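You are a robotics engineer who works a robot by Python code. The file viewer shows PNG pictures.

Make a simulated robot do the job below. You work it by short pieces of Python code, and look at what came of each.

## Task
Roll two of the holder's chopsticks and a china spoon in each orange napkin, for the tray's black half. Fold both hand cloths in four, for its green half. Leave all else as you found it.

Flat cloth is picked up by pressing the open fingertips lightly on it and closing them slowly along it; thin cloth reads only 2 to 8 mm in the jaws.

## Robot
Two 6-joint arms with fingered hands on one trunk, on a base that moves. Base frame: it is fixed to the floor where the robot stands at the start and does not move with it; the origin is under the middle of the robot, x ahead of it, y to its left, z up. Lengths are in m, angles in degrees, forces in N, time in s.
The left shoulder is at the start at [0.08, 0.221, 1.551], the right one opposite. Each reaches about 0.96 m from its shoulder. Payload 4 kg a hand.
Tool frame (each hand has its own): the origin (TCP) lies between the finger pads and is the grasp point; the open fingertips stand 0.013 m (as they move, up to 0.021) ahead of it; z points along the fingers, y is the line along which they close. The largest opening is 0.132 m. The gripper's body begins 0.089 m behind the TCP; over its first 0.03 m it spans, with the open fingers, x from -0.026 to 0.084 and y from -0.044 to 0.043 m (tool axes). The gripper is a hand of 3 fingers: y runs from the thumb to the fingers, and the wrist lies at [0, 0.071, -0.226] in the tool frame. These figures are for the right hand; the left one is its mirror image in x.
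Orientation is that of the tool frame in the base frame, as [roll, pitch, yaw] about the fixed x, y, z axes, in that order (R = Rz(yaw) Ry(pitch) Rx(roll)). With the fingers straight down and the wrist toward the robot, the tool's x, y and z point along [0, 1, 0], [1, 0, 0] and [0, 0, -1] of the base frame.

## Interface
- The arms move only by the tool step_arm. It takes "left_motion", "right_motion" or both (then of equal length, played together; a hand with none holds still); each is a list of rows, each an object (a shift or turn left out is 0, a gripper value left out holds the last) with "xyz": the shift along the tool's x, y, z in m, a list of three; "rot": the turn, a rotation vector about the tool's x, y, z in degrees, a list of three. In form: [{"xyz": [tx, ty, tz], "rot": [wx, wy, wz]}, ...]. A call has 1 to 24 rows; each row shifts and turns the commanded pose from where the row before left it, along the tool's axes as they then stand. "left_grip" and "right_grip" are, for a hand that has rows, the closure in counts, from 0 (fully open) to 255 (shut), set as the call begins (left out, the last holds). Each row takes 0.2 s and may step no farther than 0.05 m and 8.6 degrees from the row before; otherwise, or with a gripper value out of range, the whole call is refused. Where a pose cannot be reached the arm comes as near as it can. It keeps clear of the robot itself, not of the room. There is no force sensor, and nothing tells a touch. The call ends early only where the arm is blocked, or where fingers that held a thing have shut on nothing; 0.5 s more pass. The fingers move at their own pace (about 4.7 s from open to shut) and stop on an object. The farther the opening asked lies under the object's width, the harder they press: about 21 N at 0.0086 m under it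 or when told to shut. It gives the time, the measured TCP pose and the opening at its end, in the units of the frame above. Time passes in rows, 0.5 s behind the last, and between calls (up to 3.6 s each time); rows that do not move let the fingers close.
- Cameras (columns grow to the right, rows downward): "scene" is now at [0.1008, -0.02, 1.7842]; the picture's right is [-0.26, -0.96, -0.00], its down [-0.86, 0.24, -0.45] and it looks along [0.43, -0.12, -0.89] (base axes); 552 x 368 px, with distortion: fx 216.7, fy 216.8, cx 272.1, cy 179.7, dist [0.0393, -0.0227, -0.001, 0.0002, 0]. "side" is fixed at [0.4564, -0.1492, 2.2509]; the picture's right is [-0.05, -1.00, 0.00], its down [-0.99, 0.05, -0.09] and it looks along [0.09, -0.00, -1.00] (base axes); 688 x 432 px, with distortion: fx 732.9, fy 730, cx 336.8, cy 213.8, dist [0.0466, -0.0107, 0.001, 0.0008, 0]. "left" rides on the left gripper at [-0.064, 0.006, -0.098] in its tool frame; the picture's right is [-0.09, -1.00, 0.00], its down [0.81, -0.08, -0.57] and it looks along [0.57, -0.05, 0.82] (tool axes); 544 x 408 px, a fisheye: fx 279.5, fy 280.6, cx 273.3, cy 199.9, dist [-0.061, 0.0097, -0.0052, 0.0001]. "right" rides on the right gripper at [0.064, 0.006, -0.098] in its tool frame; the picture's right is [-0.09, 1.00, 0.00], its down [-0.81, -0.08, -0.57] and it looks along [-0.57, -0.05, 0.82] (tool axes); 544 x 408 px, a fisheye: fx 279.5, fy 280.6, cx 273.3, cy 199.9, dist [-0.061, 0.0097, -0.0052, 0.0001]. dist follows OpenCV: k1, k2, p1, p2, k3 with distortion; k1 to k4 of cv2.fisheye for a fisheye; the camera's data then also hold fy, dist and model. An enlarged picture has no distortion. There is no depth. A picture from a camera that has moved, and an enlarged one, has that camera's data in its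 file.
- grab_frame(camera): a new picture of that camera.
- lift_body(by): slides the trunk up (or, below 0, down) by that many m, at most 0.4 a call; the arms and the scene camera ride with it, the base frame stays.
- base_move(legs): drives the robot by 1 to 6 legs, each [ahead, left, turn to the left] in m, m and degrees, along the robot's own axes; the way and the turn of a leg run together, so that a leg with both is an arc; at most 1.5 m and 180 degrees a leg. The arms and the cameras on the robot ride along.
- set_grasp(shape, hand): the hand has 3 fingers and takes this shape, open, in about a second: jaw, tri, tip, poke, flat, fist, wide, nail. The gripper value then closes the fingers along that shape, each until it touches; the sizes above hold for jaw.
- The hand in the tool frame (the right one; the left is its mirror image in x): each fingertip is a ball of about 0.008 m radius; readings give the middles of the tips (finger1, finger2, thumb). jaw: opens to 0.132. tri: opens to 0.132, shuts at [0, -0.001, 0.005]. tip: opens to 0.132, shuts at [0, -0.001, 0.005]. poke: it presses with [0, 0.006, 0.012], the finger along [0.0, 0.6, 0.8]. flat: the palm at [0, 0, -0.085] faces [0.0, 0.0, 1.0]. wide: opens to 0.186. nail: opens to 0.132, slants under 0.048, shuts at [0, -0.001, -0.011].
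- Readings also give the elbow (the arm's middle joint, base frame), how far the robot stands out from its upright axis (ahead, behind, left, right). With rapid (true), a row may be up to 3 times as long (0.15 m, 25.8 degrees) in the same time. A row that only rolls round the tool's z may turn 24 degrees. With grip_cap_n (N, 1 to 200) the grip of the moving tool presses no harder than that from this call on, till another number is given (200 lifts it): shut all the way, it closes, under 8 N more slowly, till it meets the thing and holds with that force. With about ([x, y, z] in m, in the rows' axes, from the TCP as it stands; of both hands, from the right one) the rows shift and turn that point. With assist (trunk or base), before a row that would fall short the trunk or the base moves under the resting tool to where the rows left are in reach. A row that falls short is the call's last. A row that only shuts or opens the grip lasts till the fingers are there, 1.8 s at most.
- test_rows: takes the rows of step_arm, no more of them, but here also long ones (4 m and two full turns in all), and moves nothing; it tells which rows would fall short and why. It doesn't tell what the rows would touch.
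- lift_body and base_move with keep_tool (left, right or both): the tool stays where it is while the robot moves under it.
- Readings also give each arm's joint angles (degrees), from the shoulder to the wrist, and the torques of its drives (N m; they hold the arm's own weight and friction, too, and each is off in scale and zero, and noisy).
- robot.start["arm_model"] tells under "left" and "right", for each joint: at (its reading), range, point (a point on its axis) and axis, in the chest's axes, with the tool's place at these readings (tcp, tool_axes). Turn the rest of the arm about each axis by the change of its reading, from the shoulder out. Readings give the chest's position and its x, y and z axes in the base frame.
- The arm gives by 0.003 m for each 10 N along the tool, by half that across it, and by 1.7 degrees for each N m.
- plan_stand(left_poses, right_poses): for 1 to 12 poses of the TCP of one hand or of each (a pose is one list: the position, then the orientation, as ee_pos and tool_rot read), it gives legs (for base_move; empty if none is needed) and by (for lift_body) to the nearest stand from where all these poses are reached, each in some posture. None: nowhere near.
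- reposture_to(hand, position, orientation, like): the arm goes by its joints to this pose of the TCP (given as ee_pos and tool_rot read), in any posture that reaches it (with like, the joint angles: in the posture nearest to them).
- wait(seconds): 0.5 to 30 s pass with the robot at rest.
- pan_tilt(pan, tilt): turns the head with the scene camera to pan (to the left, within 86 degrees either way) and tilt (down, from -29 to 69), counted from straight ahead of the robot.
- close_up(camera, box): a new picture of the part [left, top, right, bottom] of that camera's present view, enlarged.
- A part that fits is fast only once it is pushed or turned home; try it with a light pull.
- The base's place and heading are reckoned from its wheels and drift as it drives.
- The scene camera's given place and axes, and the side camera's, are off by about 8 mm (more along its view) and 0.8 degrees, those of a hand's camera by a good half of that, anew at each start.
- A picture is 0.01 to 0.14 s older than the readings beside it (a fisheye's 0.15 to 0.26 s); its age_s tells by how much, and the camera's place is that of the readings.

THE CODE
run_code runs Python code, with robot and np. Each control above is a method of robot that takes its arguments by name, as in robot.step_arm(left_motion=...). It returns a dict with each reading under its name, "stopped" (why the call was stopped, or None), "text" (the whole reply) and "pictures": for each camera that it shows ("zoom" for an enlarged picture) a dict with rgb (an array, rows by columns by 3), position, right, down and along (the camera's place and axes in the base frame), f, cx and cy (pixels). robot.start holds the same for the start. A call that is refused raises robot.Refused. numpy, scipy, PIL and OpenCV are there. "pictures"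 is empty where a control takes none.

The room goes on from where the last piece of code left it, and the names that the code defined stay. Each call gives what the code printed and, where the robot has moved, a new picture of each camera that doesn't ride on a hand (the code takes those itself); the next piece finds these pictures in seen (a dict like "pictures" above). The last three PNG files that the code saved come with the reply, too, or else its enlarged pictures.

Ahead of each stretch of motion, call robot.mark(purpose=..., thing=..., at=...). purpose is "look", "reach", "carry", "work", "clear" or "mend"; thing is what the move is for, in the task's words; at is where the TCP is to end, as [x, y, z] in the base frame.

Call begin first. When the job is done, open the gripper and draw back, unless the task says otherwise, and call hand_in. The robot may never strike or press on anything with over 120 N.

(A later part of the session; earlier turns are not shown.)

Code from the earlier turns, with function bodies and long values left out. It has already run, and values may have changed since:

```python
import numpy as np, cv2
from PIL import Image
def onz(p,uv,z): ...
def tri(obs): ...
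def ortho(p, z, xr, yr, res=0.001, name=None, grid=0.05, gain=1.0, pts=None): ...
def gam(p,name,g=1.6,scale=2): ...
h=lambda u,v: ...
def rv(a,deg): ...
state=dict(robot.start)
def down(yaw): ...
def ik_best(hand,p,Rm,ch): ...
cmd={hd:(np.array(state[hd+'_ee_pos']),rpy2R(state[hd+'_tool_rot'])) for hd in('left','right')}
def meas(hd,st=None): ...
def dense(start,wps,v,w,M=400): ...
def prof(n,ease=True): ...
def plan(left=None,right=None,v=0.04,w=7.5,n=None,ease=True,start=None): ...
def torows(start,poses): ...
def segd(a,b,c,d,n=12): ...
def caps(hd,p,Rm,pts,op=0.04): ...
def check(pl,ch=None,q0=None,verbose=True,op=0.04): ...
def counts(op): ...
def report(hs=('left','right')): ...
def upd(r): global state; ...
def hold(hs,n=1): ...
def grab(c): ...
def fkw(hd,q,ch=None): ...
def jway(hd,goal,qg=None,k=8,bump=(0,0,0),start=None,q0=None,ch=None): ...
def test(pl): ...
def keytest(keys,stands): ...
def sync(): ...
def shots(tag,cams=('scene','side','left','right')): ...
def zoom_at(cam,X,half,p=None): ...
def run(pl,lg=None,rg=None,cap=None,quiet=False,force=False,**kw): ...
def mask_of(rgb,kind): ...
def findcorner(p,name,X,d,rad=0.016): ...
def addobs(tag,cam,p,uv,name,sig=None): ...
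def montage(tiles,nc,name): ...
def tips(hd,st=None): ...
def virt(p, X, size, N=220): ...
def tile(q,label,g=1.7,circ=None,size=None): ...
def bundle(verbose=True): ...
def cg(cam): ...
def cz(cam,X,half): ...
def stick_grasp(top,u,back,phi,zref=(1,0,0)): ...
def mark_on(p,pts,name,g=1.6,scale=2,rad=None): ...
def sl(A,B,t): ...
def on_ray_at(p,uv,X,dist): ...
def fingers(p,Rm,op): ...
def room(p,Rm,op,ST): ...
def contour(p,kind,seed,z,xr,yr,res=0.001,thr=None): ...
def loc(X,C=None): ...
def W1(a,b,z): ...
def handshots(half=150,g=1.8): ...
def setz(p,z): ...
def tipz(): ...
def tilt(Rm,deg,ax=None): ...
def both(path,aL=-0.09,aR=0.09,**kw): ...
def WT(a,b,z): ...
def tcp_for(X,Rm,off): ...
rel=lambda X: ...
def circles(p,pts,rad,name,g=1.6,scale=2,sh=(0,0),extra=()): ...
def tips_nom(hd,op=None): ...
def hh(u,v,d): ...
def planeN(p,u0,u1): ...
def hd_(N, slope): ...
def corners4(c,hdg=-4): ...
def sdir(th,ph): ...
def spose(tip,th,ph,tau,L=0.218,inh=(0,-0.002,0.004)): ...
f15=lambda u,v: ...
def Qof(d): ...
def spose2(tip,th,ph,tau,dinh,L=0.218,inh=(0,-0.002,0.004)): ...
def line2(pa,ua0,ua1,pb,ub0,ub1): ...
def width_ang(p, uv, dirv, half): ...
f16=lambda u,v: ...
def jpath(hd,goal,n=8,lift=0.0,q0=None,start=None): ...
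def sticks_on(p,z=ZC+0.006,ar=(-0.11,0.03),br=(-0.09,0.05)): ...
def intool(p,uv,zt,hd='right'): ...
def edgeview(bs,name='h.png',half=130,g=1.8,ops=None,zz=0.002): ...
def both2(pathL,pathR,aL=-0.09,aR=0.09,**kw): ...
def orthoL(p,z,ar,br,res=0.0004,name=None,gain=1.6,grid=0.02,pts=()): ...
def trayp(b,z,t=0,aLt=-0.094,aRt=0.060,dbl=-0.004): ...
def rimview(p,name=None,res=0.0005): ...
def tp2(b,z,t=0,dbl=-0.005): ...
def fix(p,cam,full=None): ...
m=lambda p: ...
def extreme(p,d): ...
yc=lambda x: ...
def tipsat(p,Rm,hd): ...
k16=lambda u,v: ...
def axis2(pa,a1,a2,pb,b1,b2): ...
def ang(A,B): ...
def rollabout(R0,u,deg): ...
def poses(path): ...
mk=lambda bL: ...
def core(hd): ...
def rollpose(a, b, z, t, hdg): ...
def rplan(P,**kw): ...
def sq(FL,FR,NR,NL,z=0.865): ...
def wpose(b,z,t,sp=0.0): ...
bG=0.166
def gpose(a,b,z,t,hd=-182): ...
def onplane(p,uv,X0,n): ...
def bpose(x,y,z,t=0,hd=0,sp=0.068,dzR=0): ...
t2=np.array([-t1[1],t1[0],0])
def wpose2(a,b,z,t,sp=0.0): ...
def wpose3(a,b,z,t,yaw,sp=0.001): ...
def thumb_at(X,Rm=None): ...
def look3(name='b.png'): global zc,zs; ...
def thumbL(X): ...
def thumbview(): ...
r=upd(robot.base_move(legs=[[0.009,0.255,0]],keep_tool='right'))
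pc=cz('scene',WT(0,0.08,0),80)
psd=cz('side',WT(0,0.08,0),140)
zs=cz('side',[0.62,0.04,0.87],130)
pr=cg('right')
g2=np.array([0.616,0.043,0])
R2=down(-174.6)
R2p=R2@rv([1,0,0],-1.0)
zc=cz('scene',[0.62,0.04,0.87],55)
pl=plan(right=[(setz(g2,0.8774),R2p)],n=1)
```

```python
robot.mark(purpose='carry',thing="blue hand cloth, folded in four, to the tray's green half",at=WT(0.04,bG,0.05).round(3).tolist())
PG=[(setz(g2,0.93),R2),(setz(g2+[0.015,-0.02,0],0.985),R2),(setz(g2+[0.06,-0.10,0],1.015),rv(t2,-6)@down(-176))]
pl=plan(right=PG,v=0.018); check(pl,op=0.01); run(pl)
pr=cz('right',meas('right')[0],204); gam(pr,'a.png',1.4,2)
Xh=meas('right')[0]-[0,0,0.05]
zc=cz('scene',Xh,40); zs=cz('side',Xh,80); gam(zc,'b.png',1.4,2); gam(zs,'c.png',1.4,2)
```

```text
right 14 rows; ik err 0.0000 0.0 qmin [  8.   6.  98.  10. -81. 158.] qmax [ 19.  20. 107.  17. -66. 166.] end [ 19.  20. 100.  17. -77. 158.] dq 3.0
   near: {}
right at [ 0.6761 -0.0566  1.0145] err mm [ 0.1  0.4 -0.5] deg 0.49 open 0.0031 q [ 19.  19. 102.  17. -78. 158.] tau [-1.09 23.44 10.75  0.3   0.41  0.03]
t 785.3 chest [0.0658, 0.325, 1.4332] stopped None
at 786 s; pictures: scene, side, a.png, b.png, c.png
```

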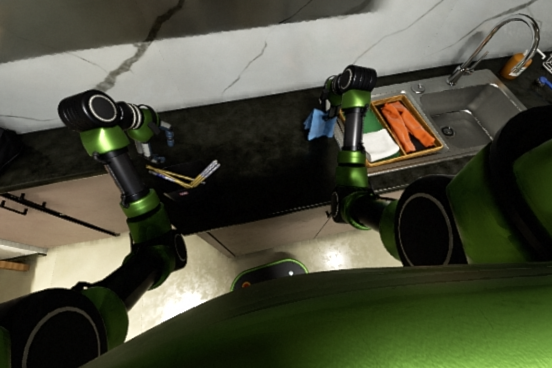

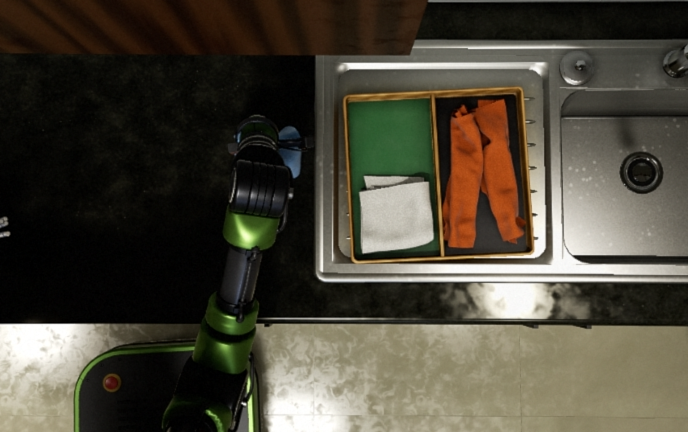

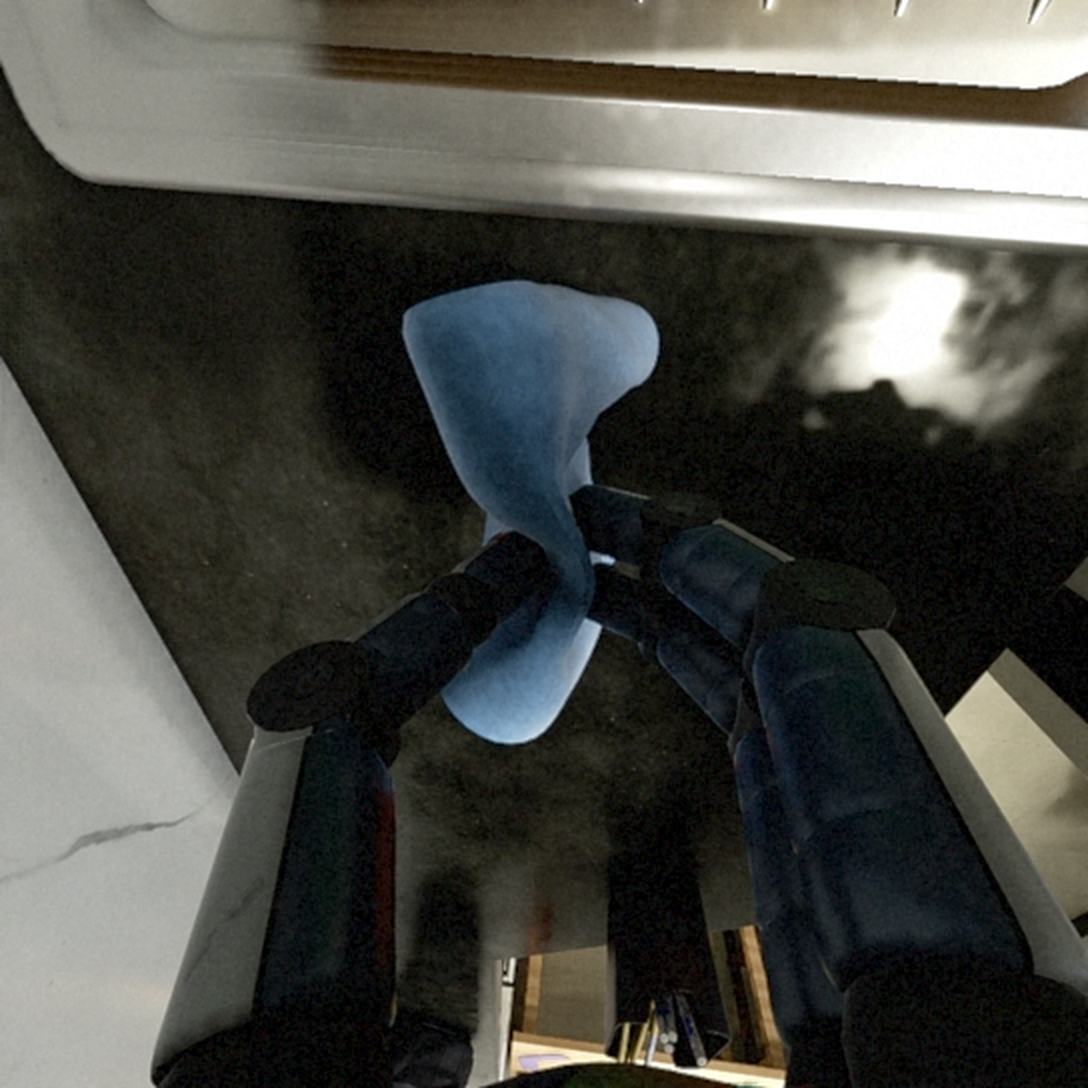

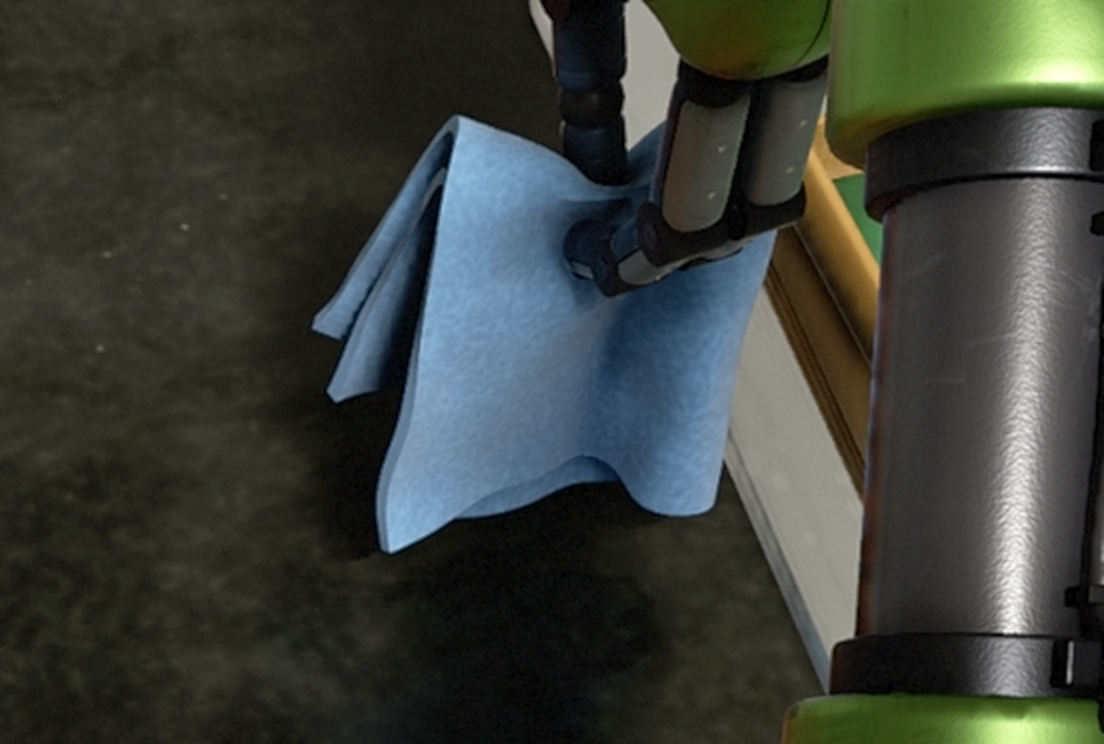

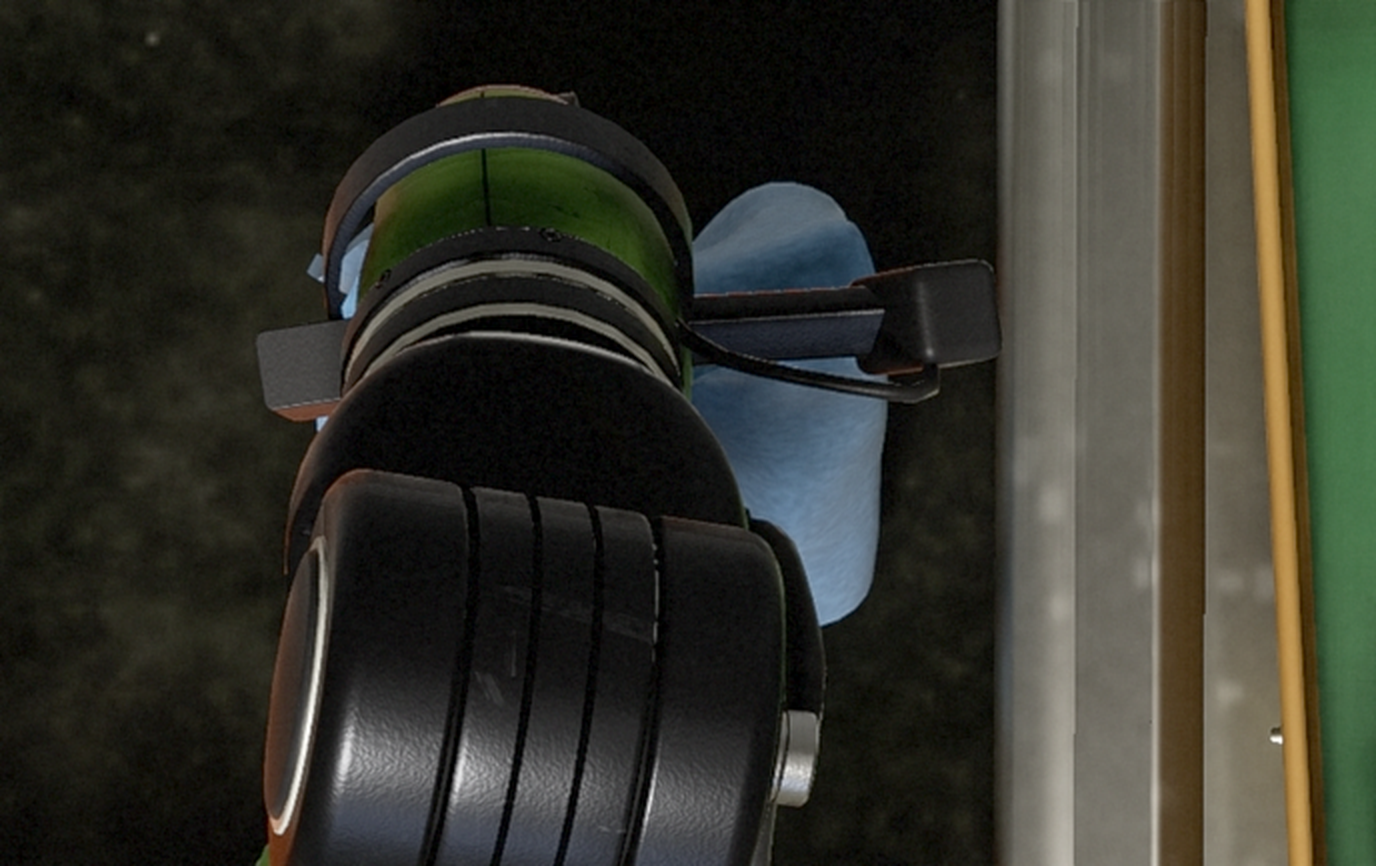

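```python
bT=0.165; HD=-180.0
PG=[gpose(0.125,bT+0.09,1.02,20,-178),gpose(0.155,bT+0.02,1.013,33,HD),gpose(0.16,bT,1.002,38,HD)]
pl=plan(right=PG,v=0.028); q=check(pl,op=0.01)
PL2=[gpose(0.15,bT,0.982,38,HD),gpose(0.11,bT,0.962,38,HD),gpose(0.07,bT,0.941,38,HD),gpose(0.03,bT,0.915,40,HD)]
check(plan(right=PL2,start={'right':PG[-1]},v=0.015),q0=q,op=0.01)
run(pl)
pr=cz('right',meas('right')[0],204); gam(pr,'a.png',1.4,2)
Xh=meas('right')[0]-[0,0,0.06]
zc=cz('scene',Xh,34); zs=cz('side',Xh,90); gam(zc,'b.png',1.4,2); gam(zs,'c.png',1.4,2)
```

```text
right 12 rows; ik err 0.0000 0.0 qmin [ 20.  20.  57.  18. -76. 108.] qmax [ 39.  37.  99.  68. -43. 157.] end [ 39.  37.  57.  68. -43. 108.] dq 9.0
   near: {}
right 13 rows; ik err 0.0000 0.0 qmin [ 39.  20.  55.  69. -50.  95.] qmax [ 49.  36.  68.  79. -42. 107.] end [ 49.  20.  68.  79. -50.  95.] dq 2.0
   near: {}
right at [ 0.7865 -0.2816  1.0015] err mm [ 0.1  1.8 -0.5] deg 0.17 open 0.0031 q [ 39.  35.  59.  67. -43. 110.] tau [-1.91 31.1  11.51  0.82  0.16 -0.06]
t 789.3 chest [0.0659, 0.3243, 1.4332] stopped None
at 790 s; pictures: scene, side, a.png, b.png, c.png
```

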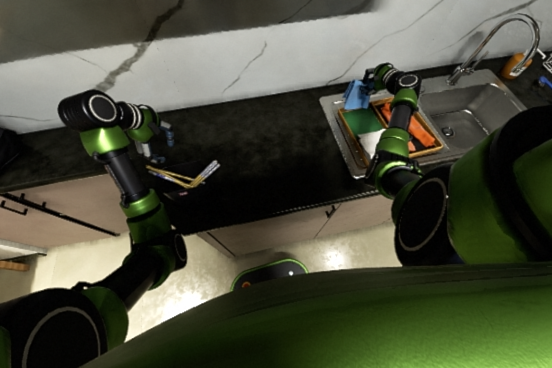

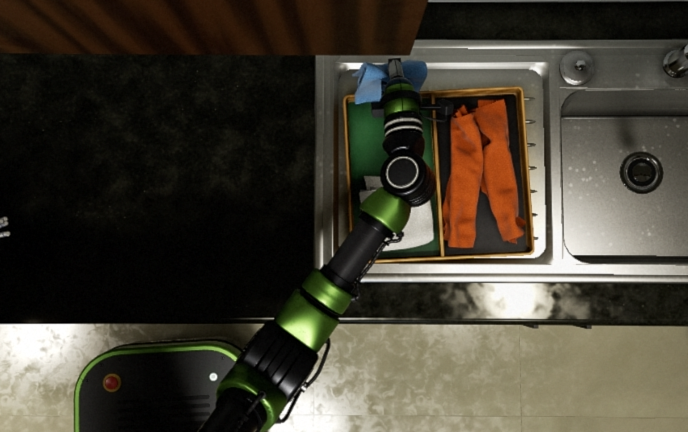

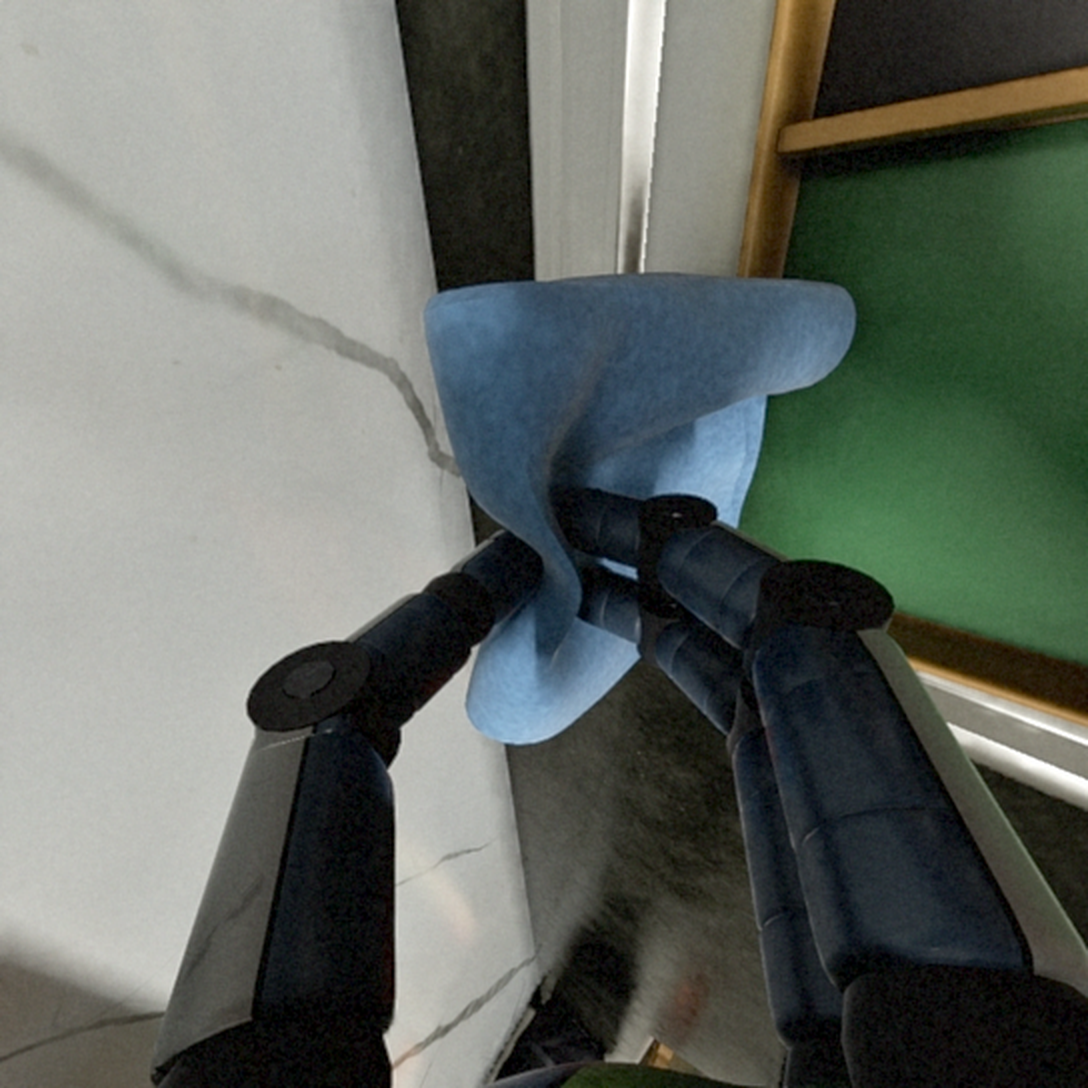

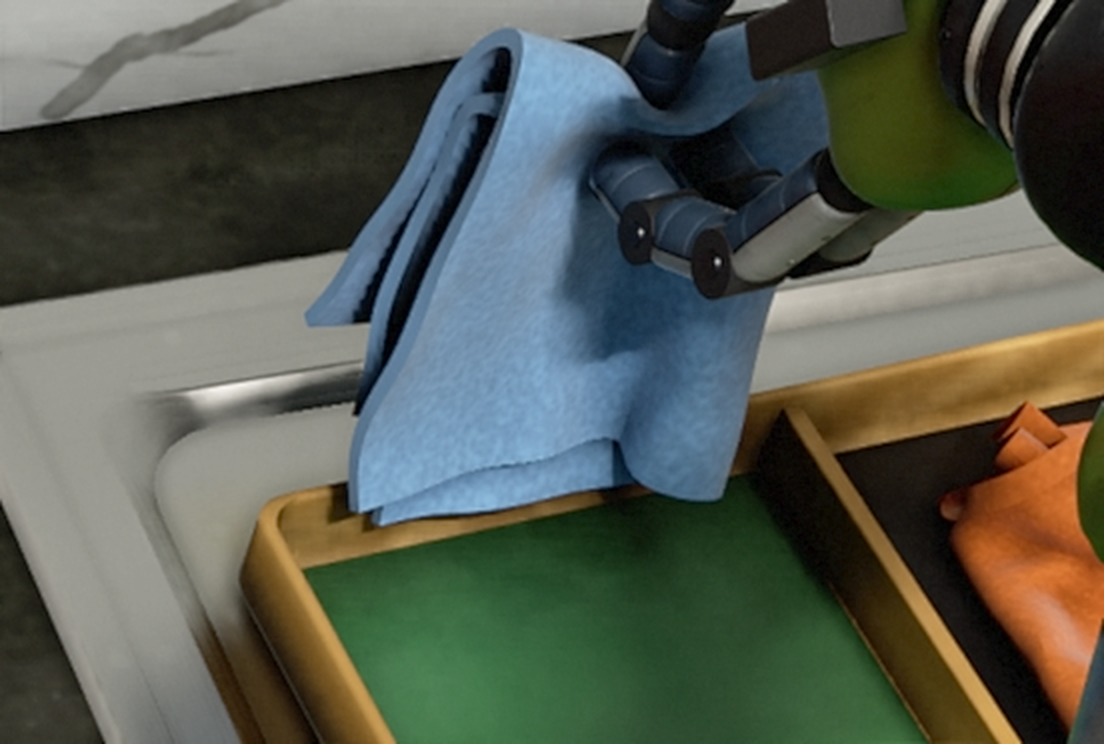

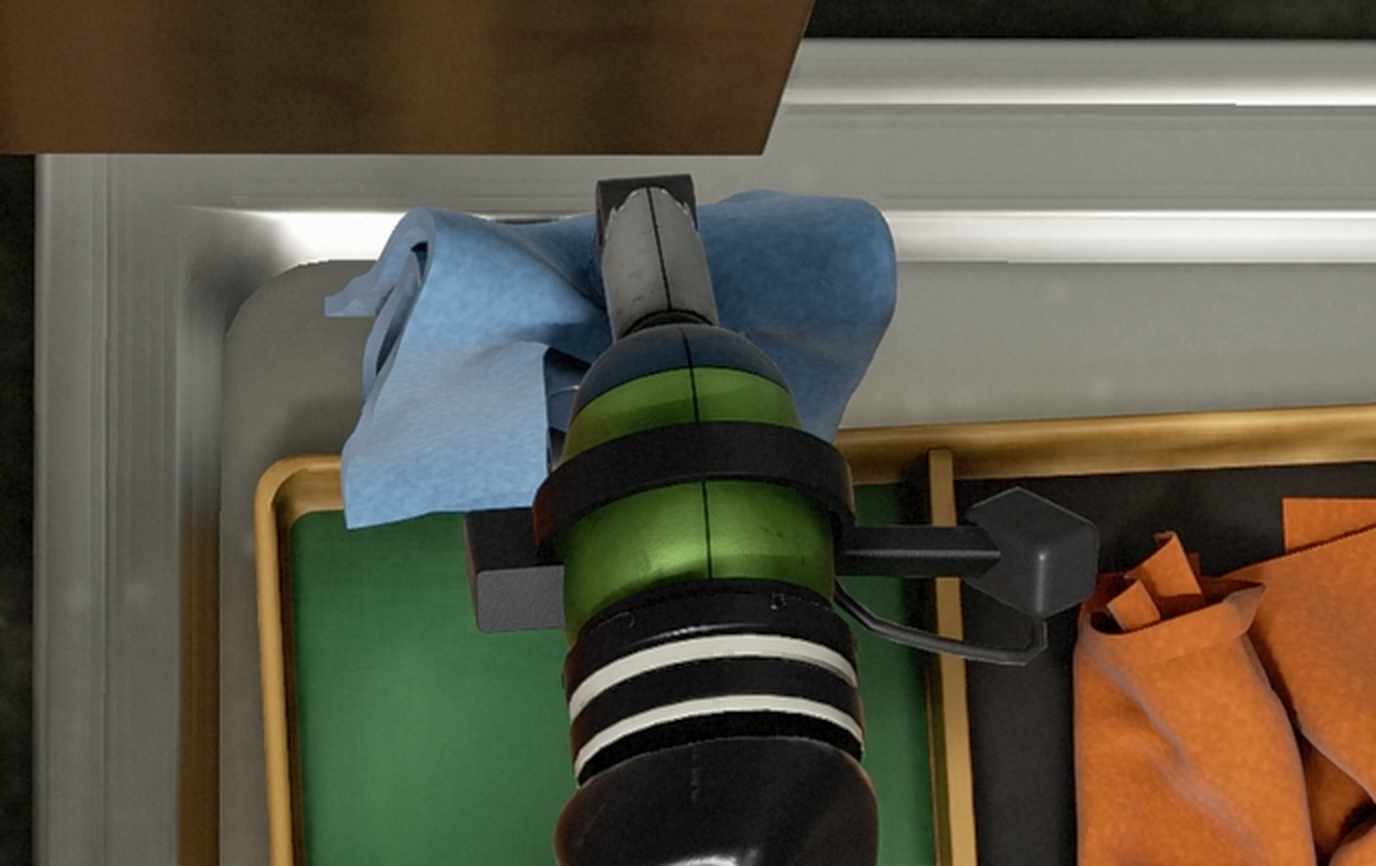

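```python
print('near-left',tri([(zc,h(353,512)),(zs,h(347,527))]))
print('far-left',tri([(zc,h(308,323)),(zs,h(326,315))]))
print('near crease',tri([(zc,h(715,498)),(pr,h(848,300))]))
print('divider far end',tri([(zc,h(792,410)),(zs,h(940,449))]),tri([(zc,h(792,410)),(pr,h(781,137))]),onz(zs,h(940,449),0.887),onz(pr,h(781,137),0.887))
print('floor far-left',tri([(zc,h(305,568)),(zs,h(296,516))]),onz(zs,h(296,516),0.867),onz(zc,h(305,568),0.867))
print('floor far-right',onz(zc,h(753,474),0.867),onz(pr,h(802,178),0.867))
print('top of fold left',tri([(zc,h(510,30)),(zs,h(420,210))]))
print(meas('right')[0],tips('right'))
```

```text
near-left (array([ 0.7753451 , -0.2186403 ,  0.89871358]), [0.0016, 0.0016])
far-left (array([ 0.81973007, -0.21565062,  0.92891004]), [0.0022, 0.0022])
near crease (array([ 0.75479619, -0.3282393 ,  0.88937729]), [0.0016, 0.0016])
divider far end (array([ 0.7888174 , -0.36832859,  0.88366271]), [0.0038, 0.0038]) (array([ 0.78362908, -0.37074407,  0.88402126]), [0.0017, 0.0017]) [ 0.79109164 -0.36553526  0.887     ] [ 0.7813225  -0.37127904  0.887     ]
floor far-left (array([ 0.78099969, -0.20950729,  0.87670009]), [0.0055, 0.0055]) [ 0.78756295 -0.20628603  0.867     ] [ 0.78404954 -0.21903543  0.867     ]
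floor far-right [ 0.77930326 -0.36156308  0.867     ] [ 0.77855996 -0.36248667  0.867     ]
top of fold left (array([ 0.8129554 , -0.23609419,  1.02681671]), [0.0054, 0.0054])
[ 0.7865 -0.2816  1.0015] [[ 0.7833824  -0.29381738  0.99344605]
 [ 0.78224758 -0.26981761  0.99216018]
 [ 0.79919752 -0.28183193  1.00504954]]
at 790 s; pictures: none, as the robot has not moved
```

```python
bT=0.163
PL2=[gpose(0.172,bT,0.988,39,HD),gpose(0.165,bT,0.979,39,HD),gpose(0.145,bT,0.974,39,HD),gpose(0.118,bT,0.965,39,HD)]
pl=plan(right=PL2,v=0.011); check(pl,op=0.01); run(pl)
pr=cz('right',meas('right')[0],204); gam(pr,'a.png',1.4,2)
Xh=meas('right')[0]-[-0.02,0,0.05]
zc=cz('scene',Xh,34); zs=cz('side',Xh,90); gam(zc,'b.png',1.4,2); gam(zs,'c.png',1.4,2)
```

```text
right 10 rows; ik err 0.0000 0.0 qmin [ 39.  30.  49.  69. -44.  99.] qmax [ 42.  39.  60.  76. -40. 107.] end [ 42.  30.  60.  73. -44. 102.] dq 4.0
   near: {}
right at [ 0.7451 -0.2831  0.9653] err mm [0.7 1.9 0.3] deg 0.33 open 0.0031 q [ 42.  29.  62.  72. -44. 104.] tau [-0.97 27.66 12.37  0.81 -0.16  0.  ]
t 792.4 chest [0.0656, 0.3243, 1.4332] stopped None
at 793 s; pictures: scene, side, a.png, b.png, c.png
```

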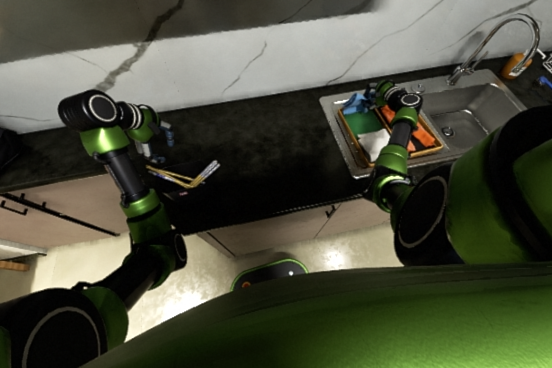

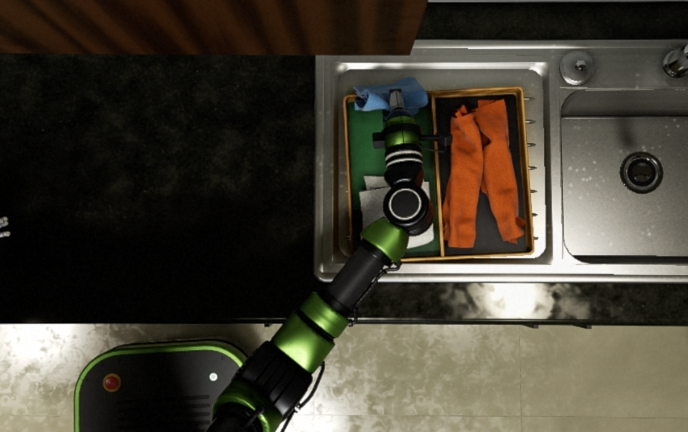

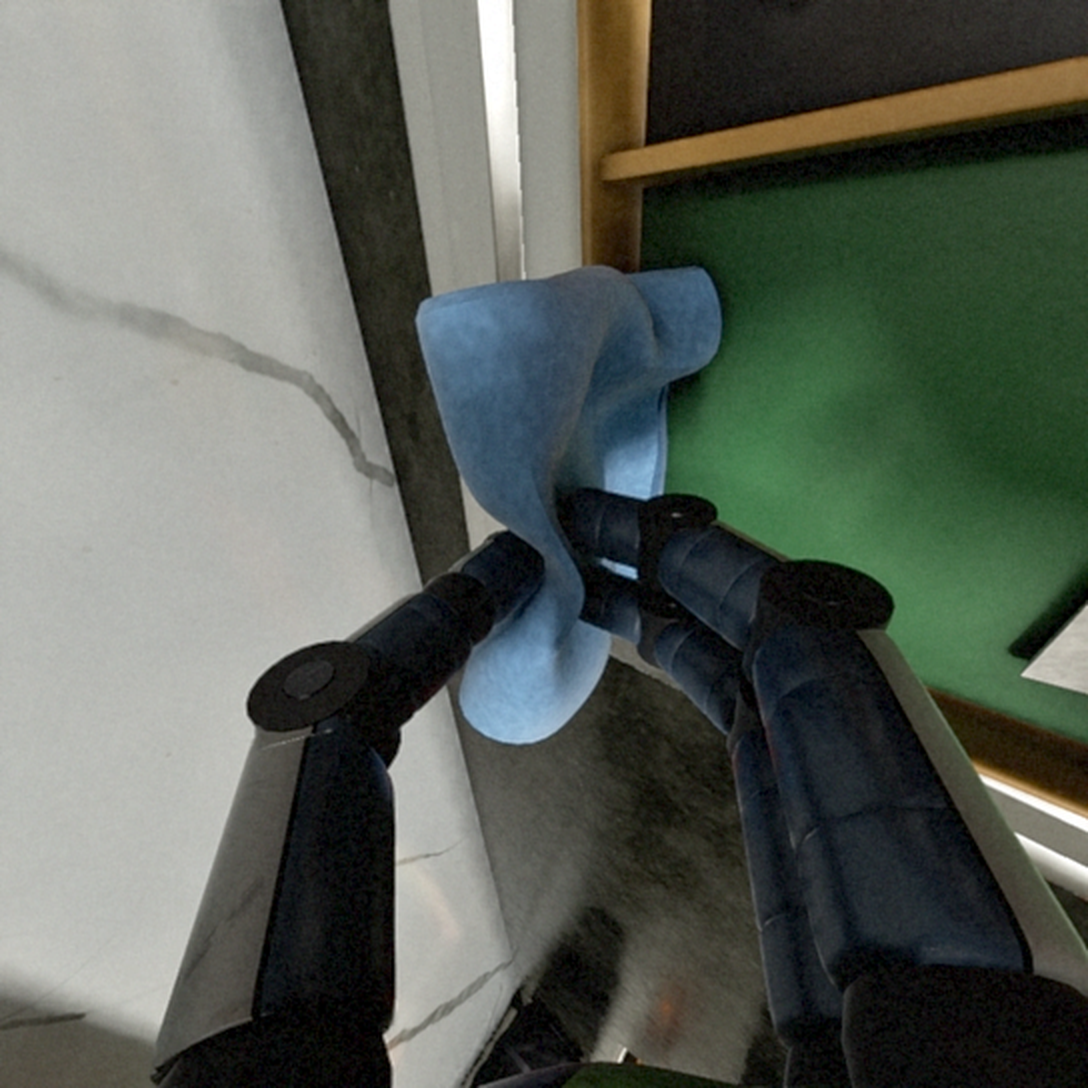

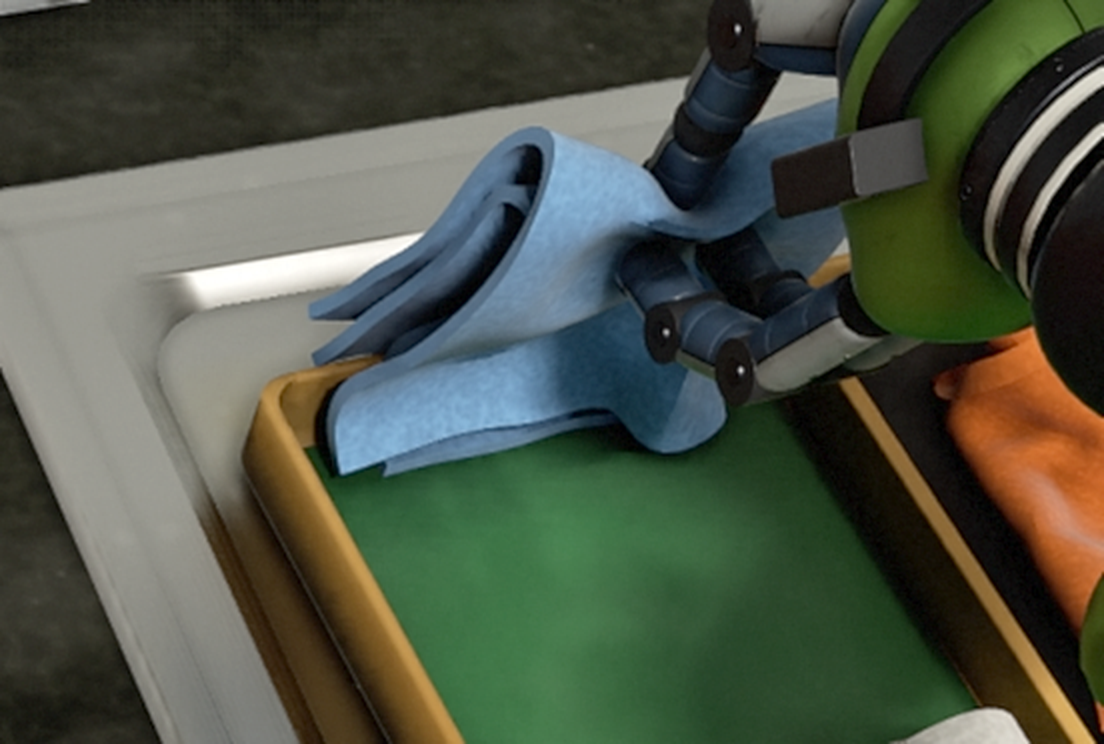

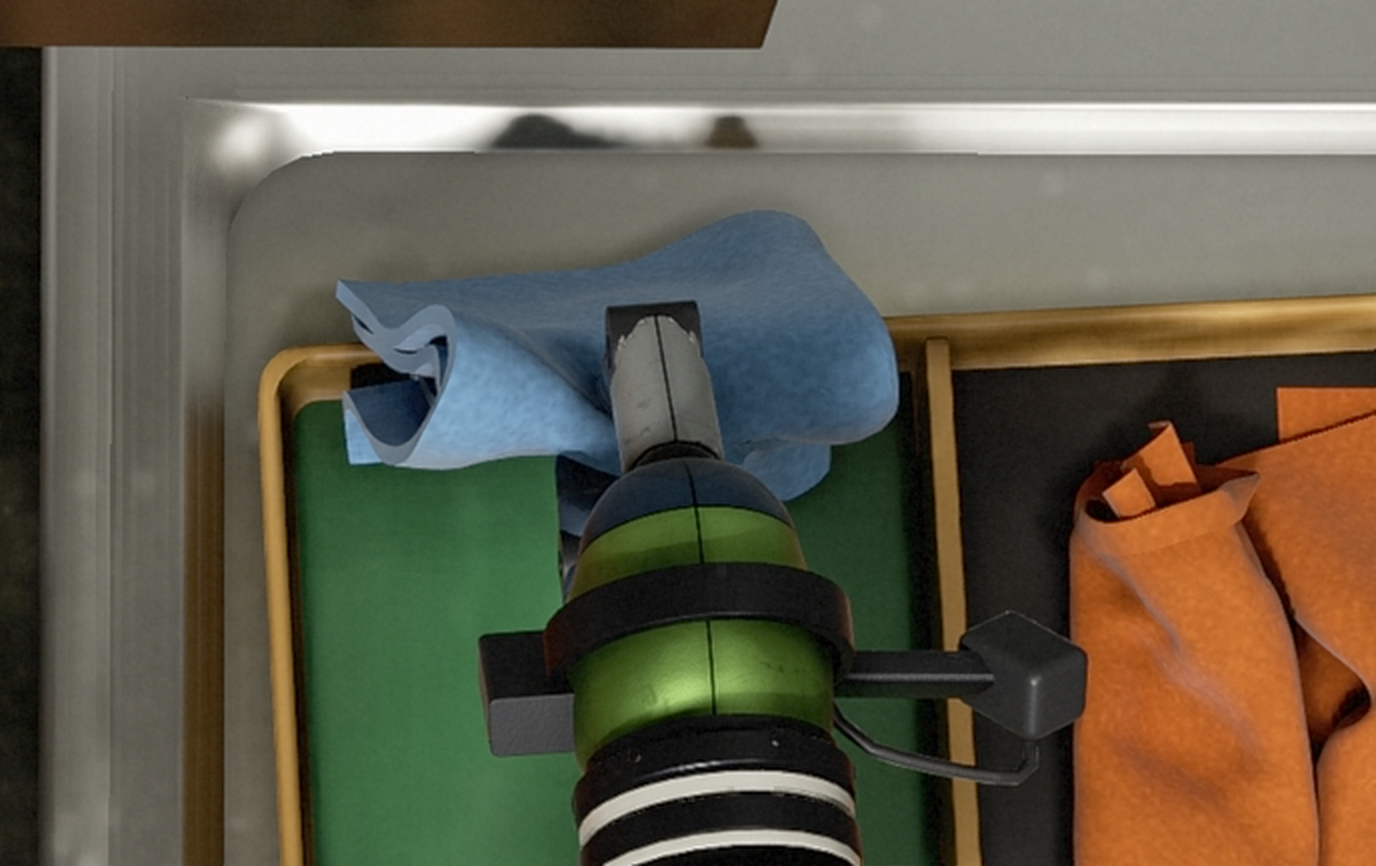

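```python
pl=plan(right=[gpose(0.10,bT,0.972,39,HD),gpose(0.08,bT,0.968,39,HD)],v=0.011); check(pl,op=0.01); run(pl)
pr=cz('right',meas('right')[0],204); gam(pr,'a.png',1.4,2)
Xh=meas('right')[0]-[-0.03,0,0.05]
zc=cz('scene',Xh,34); zs=cz('side',Xh,90); gam(zc,'b.png',1.4,2); gam(zs,'c.png',1.4,2)
```

```text
right 4 rows; ik err 0.0000 0.0 qmin [ 43.  25.  63.  71. -48. 104.] qmax [ 45.  29.  69.  72. -46. 106.] end [ 45.  25.  69.  71. -48. 106.] dq 3.0
   near: {}
right at [ 0.7064 -0.2828  0.9681] err mm [-0.   1.9  0.1] deg 0.33 open 0.0031 q [ 45.  24.  71.  70. -48. 107.] tau [-0.48 26.75 11.62  0.96 -0.14  0.03]
t 794.5 chest [0.0654, 0.3243, 1.4332] stopped None
at 795 s; pictures: scene, side, a.png, b.png, c.png
```

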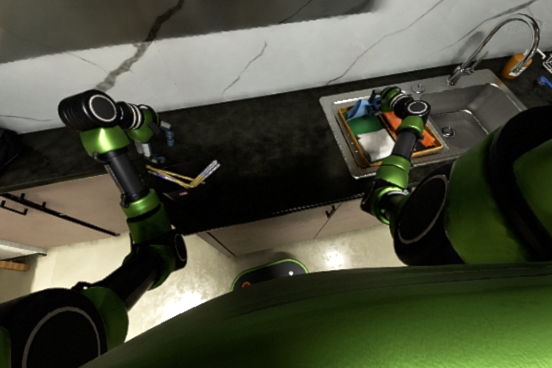

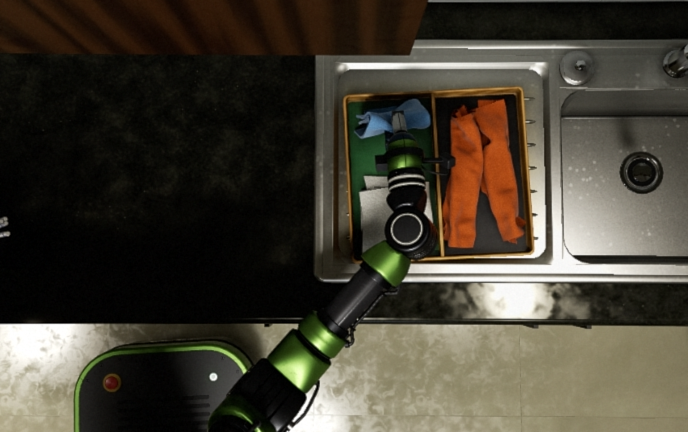

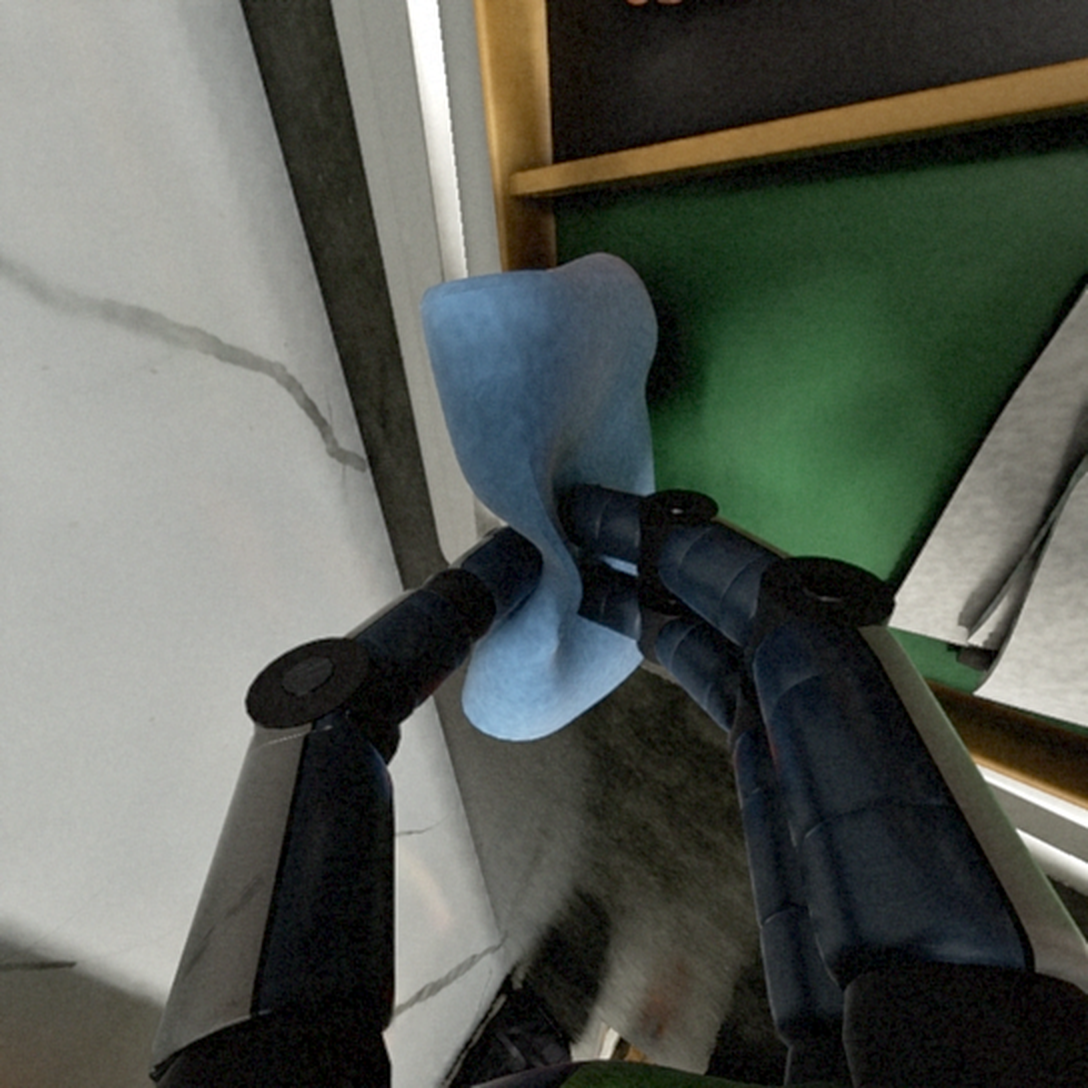

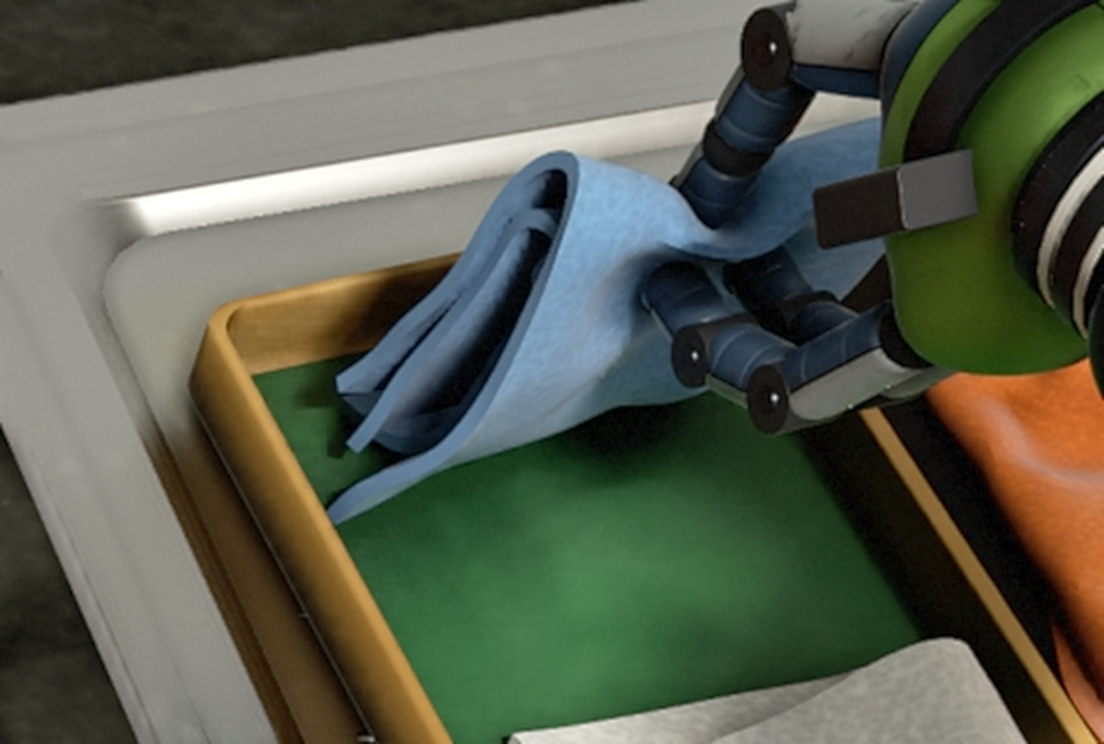

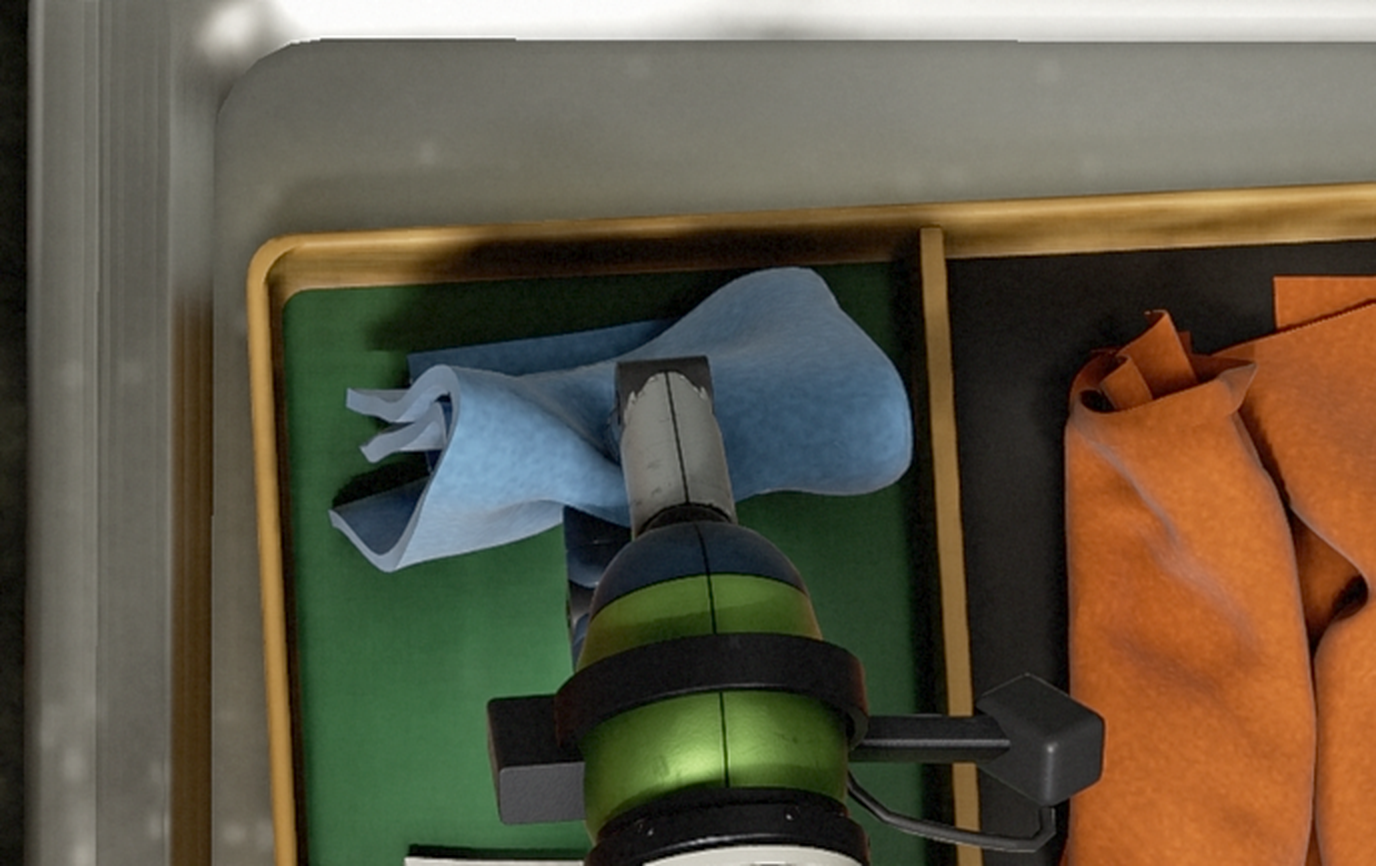

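```python
print('outer near',tri([(zc,h(333,520)),(zs,h(331,514))]))
print('inner far',tri([(zc,h(350,446)),(zs,h(364,457))]))
print('outer far',tri([(zc,h(337,382)),(zs,h(347,396))]))
print('inner near',tri([(zc,h(342,397)),(zs,h(408,355))]),onz(zs,h(408,355),0.870))
print('edge mid',onz(zs,h(660,322),0.870))
print('fold top',tri([(zc,h(563,153)),(zs,h(443,366))]))
print('bulge',tri([(zc,h(450,455)),(zs,h(388,568))]))
print('white corner',tri([(zc,h(512,738)),(zs,h(405,858))]))
print(meas('right')[0],tips('right'))
```

```text
outer near (array([ 0.7291508 , -0.21552675,  0.86676361]), [0.0027, 0.0027])
inner far (array([ 0.74121764, -0.22316016,  0.8808663 ]), [0.0014, 0.0014])
outer far (array([ 0.75315844, -0.21954523,  0.89549935]), [0.0019, 0.0019])
inner near (array([ 0.76825675, -0.23659613,  0.86943198]), [0.0022, 0.0022]) [ 0.76982369 -0.23517906  0.87      ]
edge mid [ 0.77481937 -0.29863071  0.87      ]
fold top (array([ 0.73537055, -0.24002018,  0.99041703]), [0.0054, 0.0054])
bulge (array([ 0.70713588, -0.22619189,  0.91171679]), [0.0017, 0.0017])
white corner (array([ 0.64208568, -0.22834093,  0.8681878 ]), [0.0018, 0.0018])
[ 0.7064 -0.2828  0.9681] [[ 0.70338841 -0.295055    0.96006288]
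 [ 0.70231447 -0.27106062  0.9586324 ]
 [ 0.71903989 -0.28303347  0.97184948]]
at 795 s; pictures: none, as the robot has not moved
```

```python
robot.mark(purpose='mend',thing='blue hand cloth: lay it again with its corners together',at=WT(0.2,bT,0.118).round(3).tolist())
PG=[gpose(0.10,bT,1.005,39,HD),gpose(0.15,bT,1.02,39,HD),gpose(0.195,bT,1.012,40,HD),gpose(0.203,bT,0.99,41,HD),gpose(0.175,bT,0.975,41,HD)]
pl=plan(right=PG,v=0.02); q=check(pl,op=0.01)
PL2=[gpose(0.125,bT,0.96,41,HD),gpose(0.09,bT,0.943,41,HD),gpose(0.06,bT,0.925,41,HD)]
check(plan(right=PL2,start={'right':PG[-1]},v=0.015),q0=q,op=0.01)
run(pl)
pr=cz('right',meas('right')[0],204); gam(pr,'a.png',1.4,2)
Xh=meas('right')[0]-[0.0,0,0.05]
zc=cz('scene',Xh,34); zs=cz('side',Xh,90); gam(zc,'b.png',1.4,2); gam(zs,'c.png',1.4,2)
```

```text
right 12 rows; ik err 0.0000 0.0 qmin [ 37.  25.  38.  66. -49.  89.] qmax [ 45.  45.  71.  85. -38. 113.] end [ 39.  40.  45.  82. -40.  92.] dq 10.0
   near: {}
right 11 rows; ik err 0.0000 0.0 qmin [ 39.  23.  47.  79. -48.  93.] qmax [ 47.  38.  64.  82. -40.  97.] end [ 47.  23.  64.  80. -48.  94.] dq 3.0
   near: {}
right at [ 0.8023 -0.2844  0.9749] err mm [ 0.9  1.1 -0.1] deg 0.26 open 0.0031 q [ 39.  38.  48.  81. -40.  94.] tau [-1.23 30.57 12.13  0.79 -0.46  0.07]
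t 797.8 chest [0.0658, 0.3242, 1.4332] stopped None
at 799 s; pictures: scene, side, a.png, b.png, c.png
```

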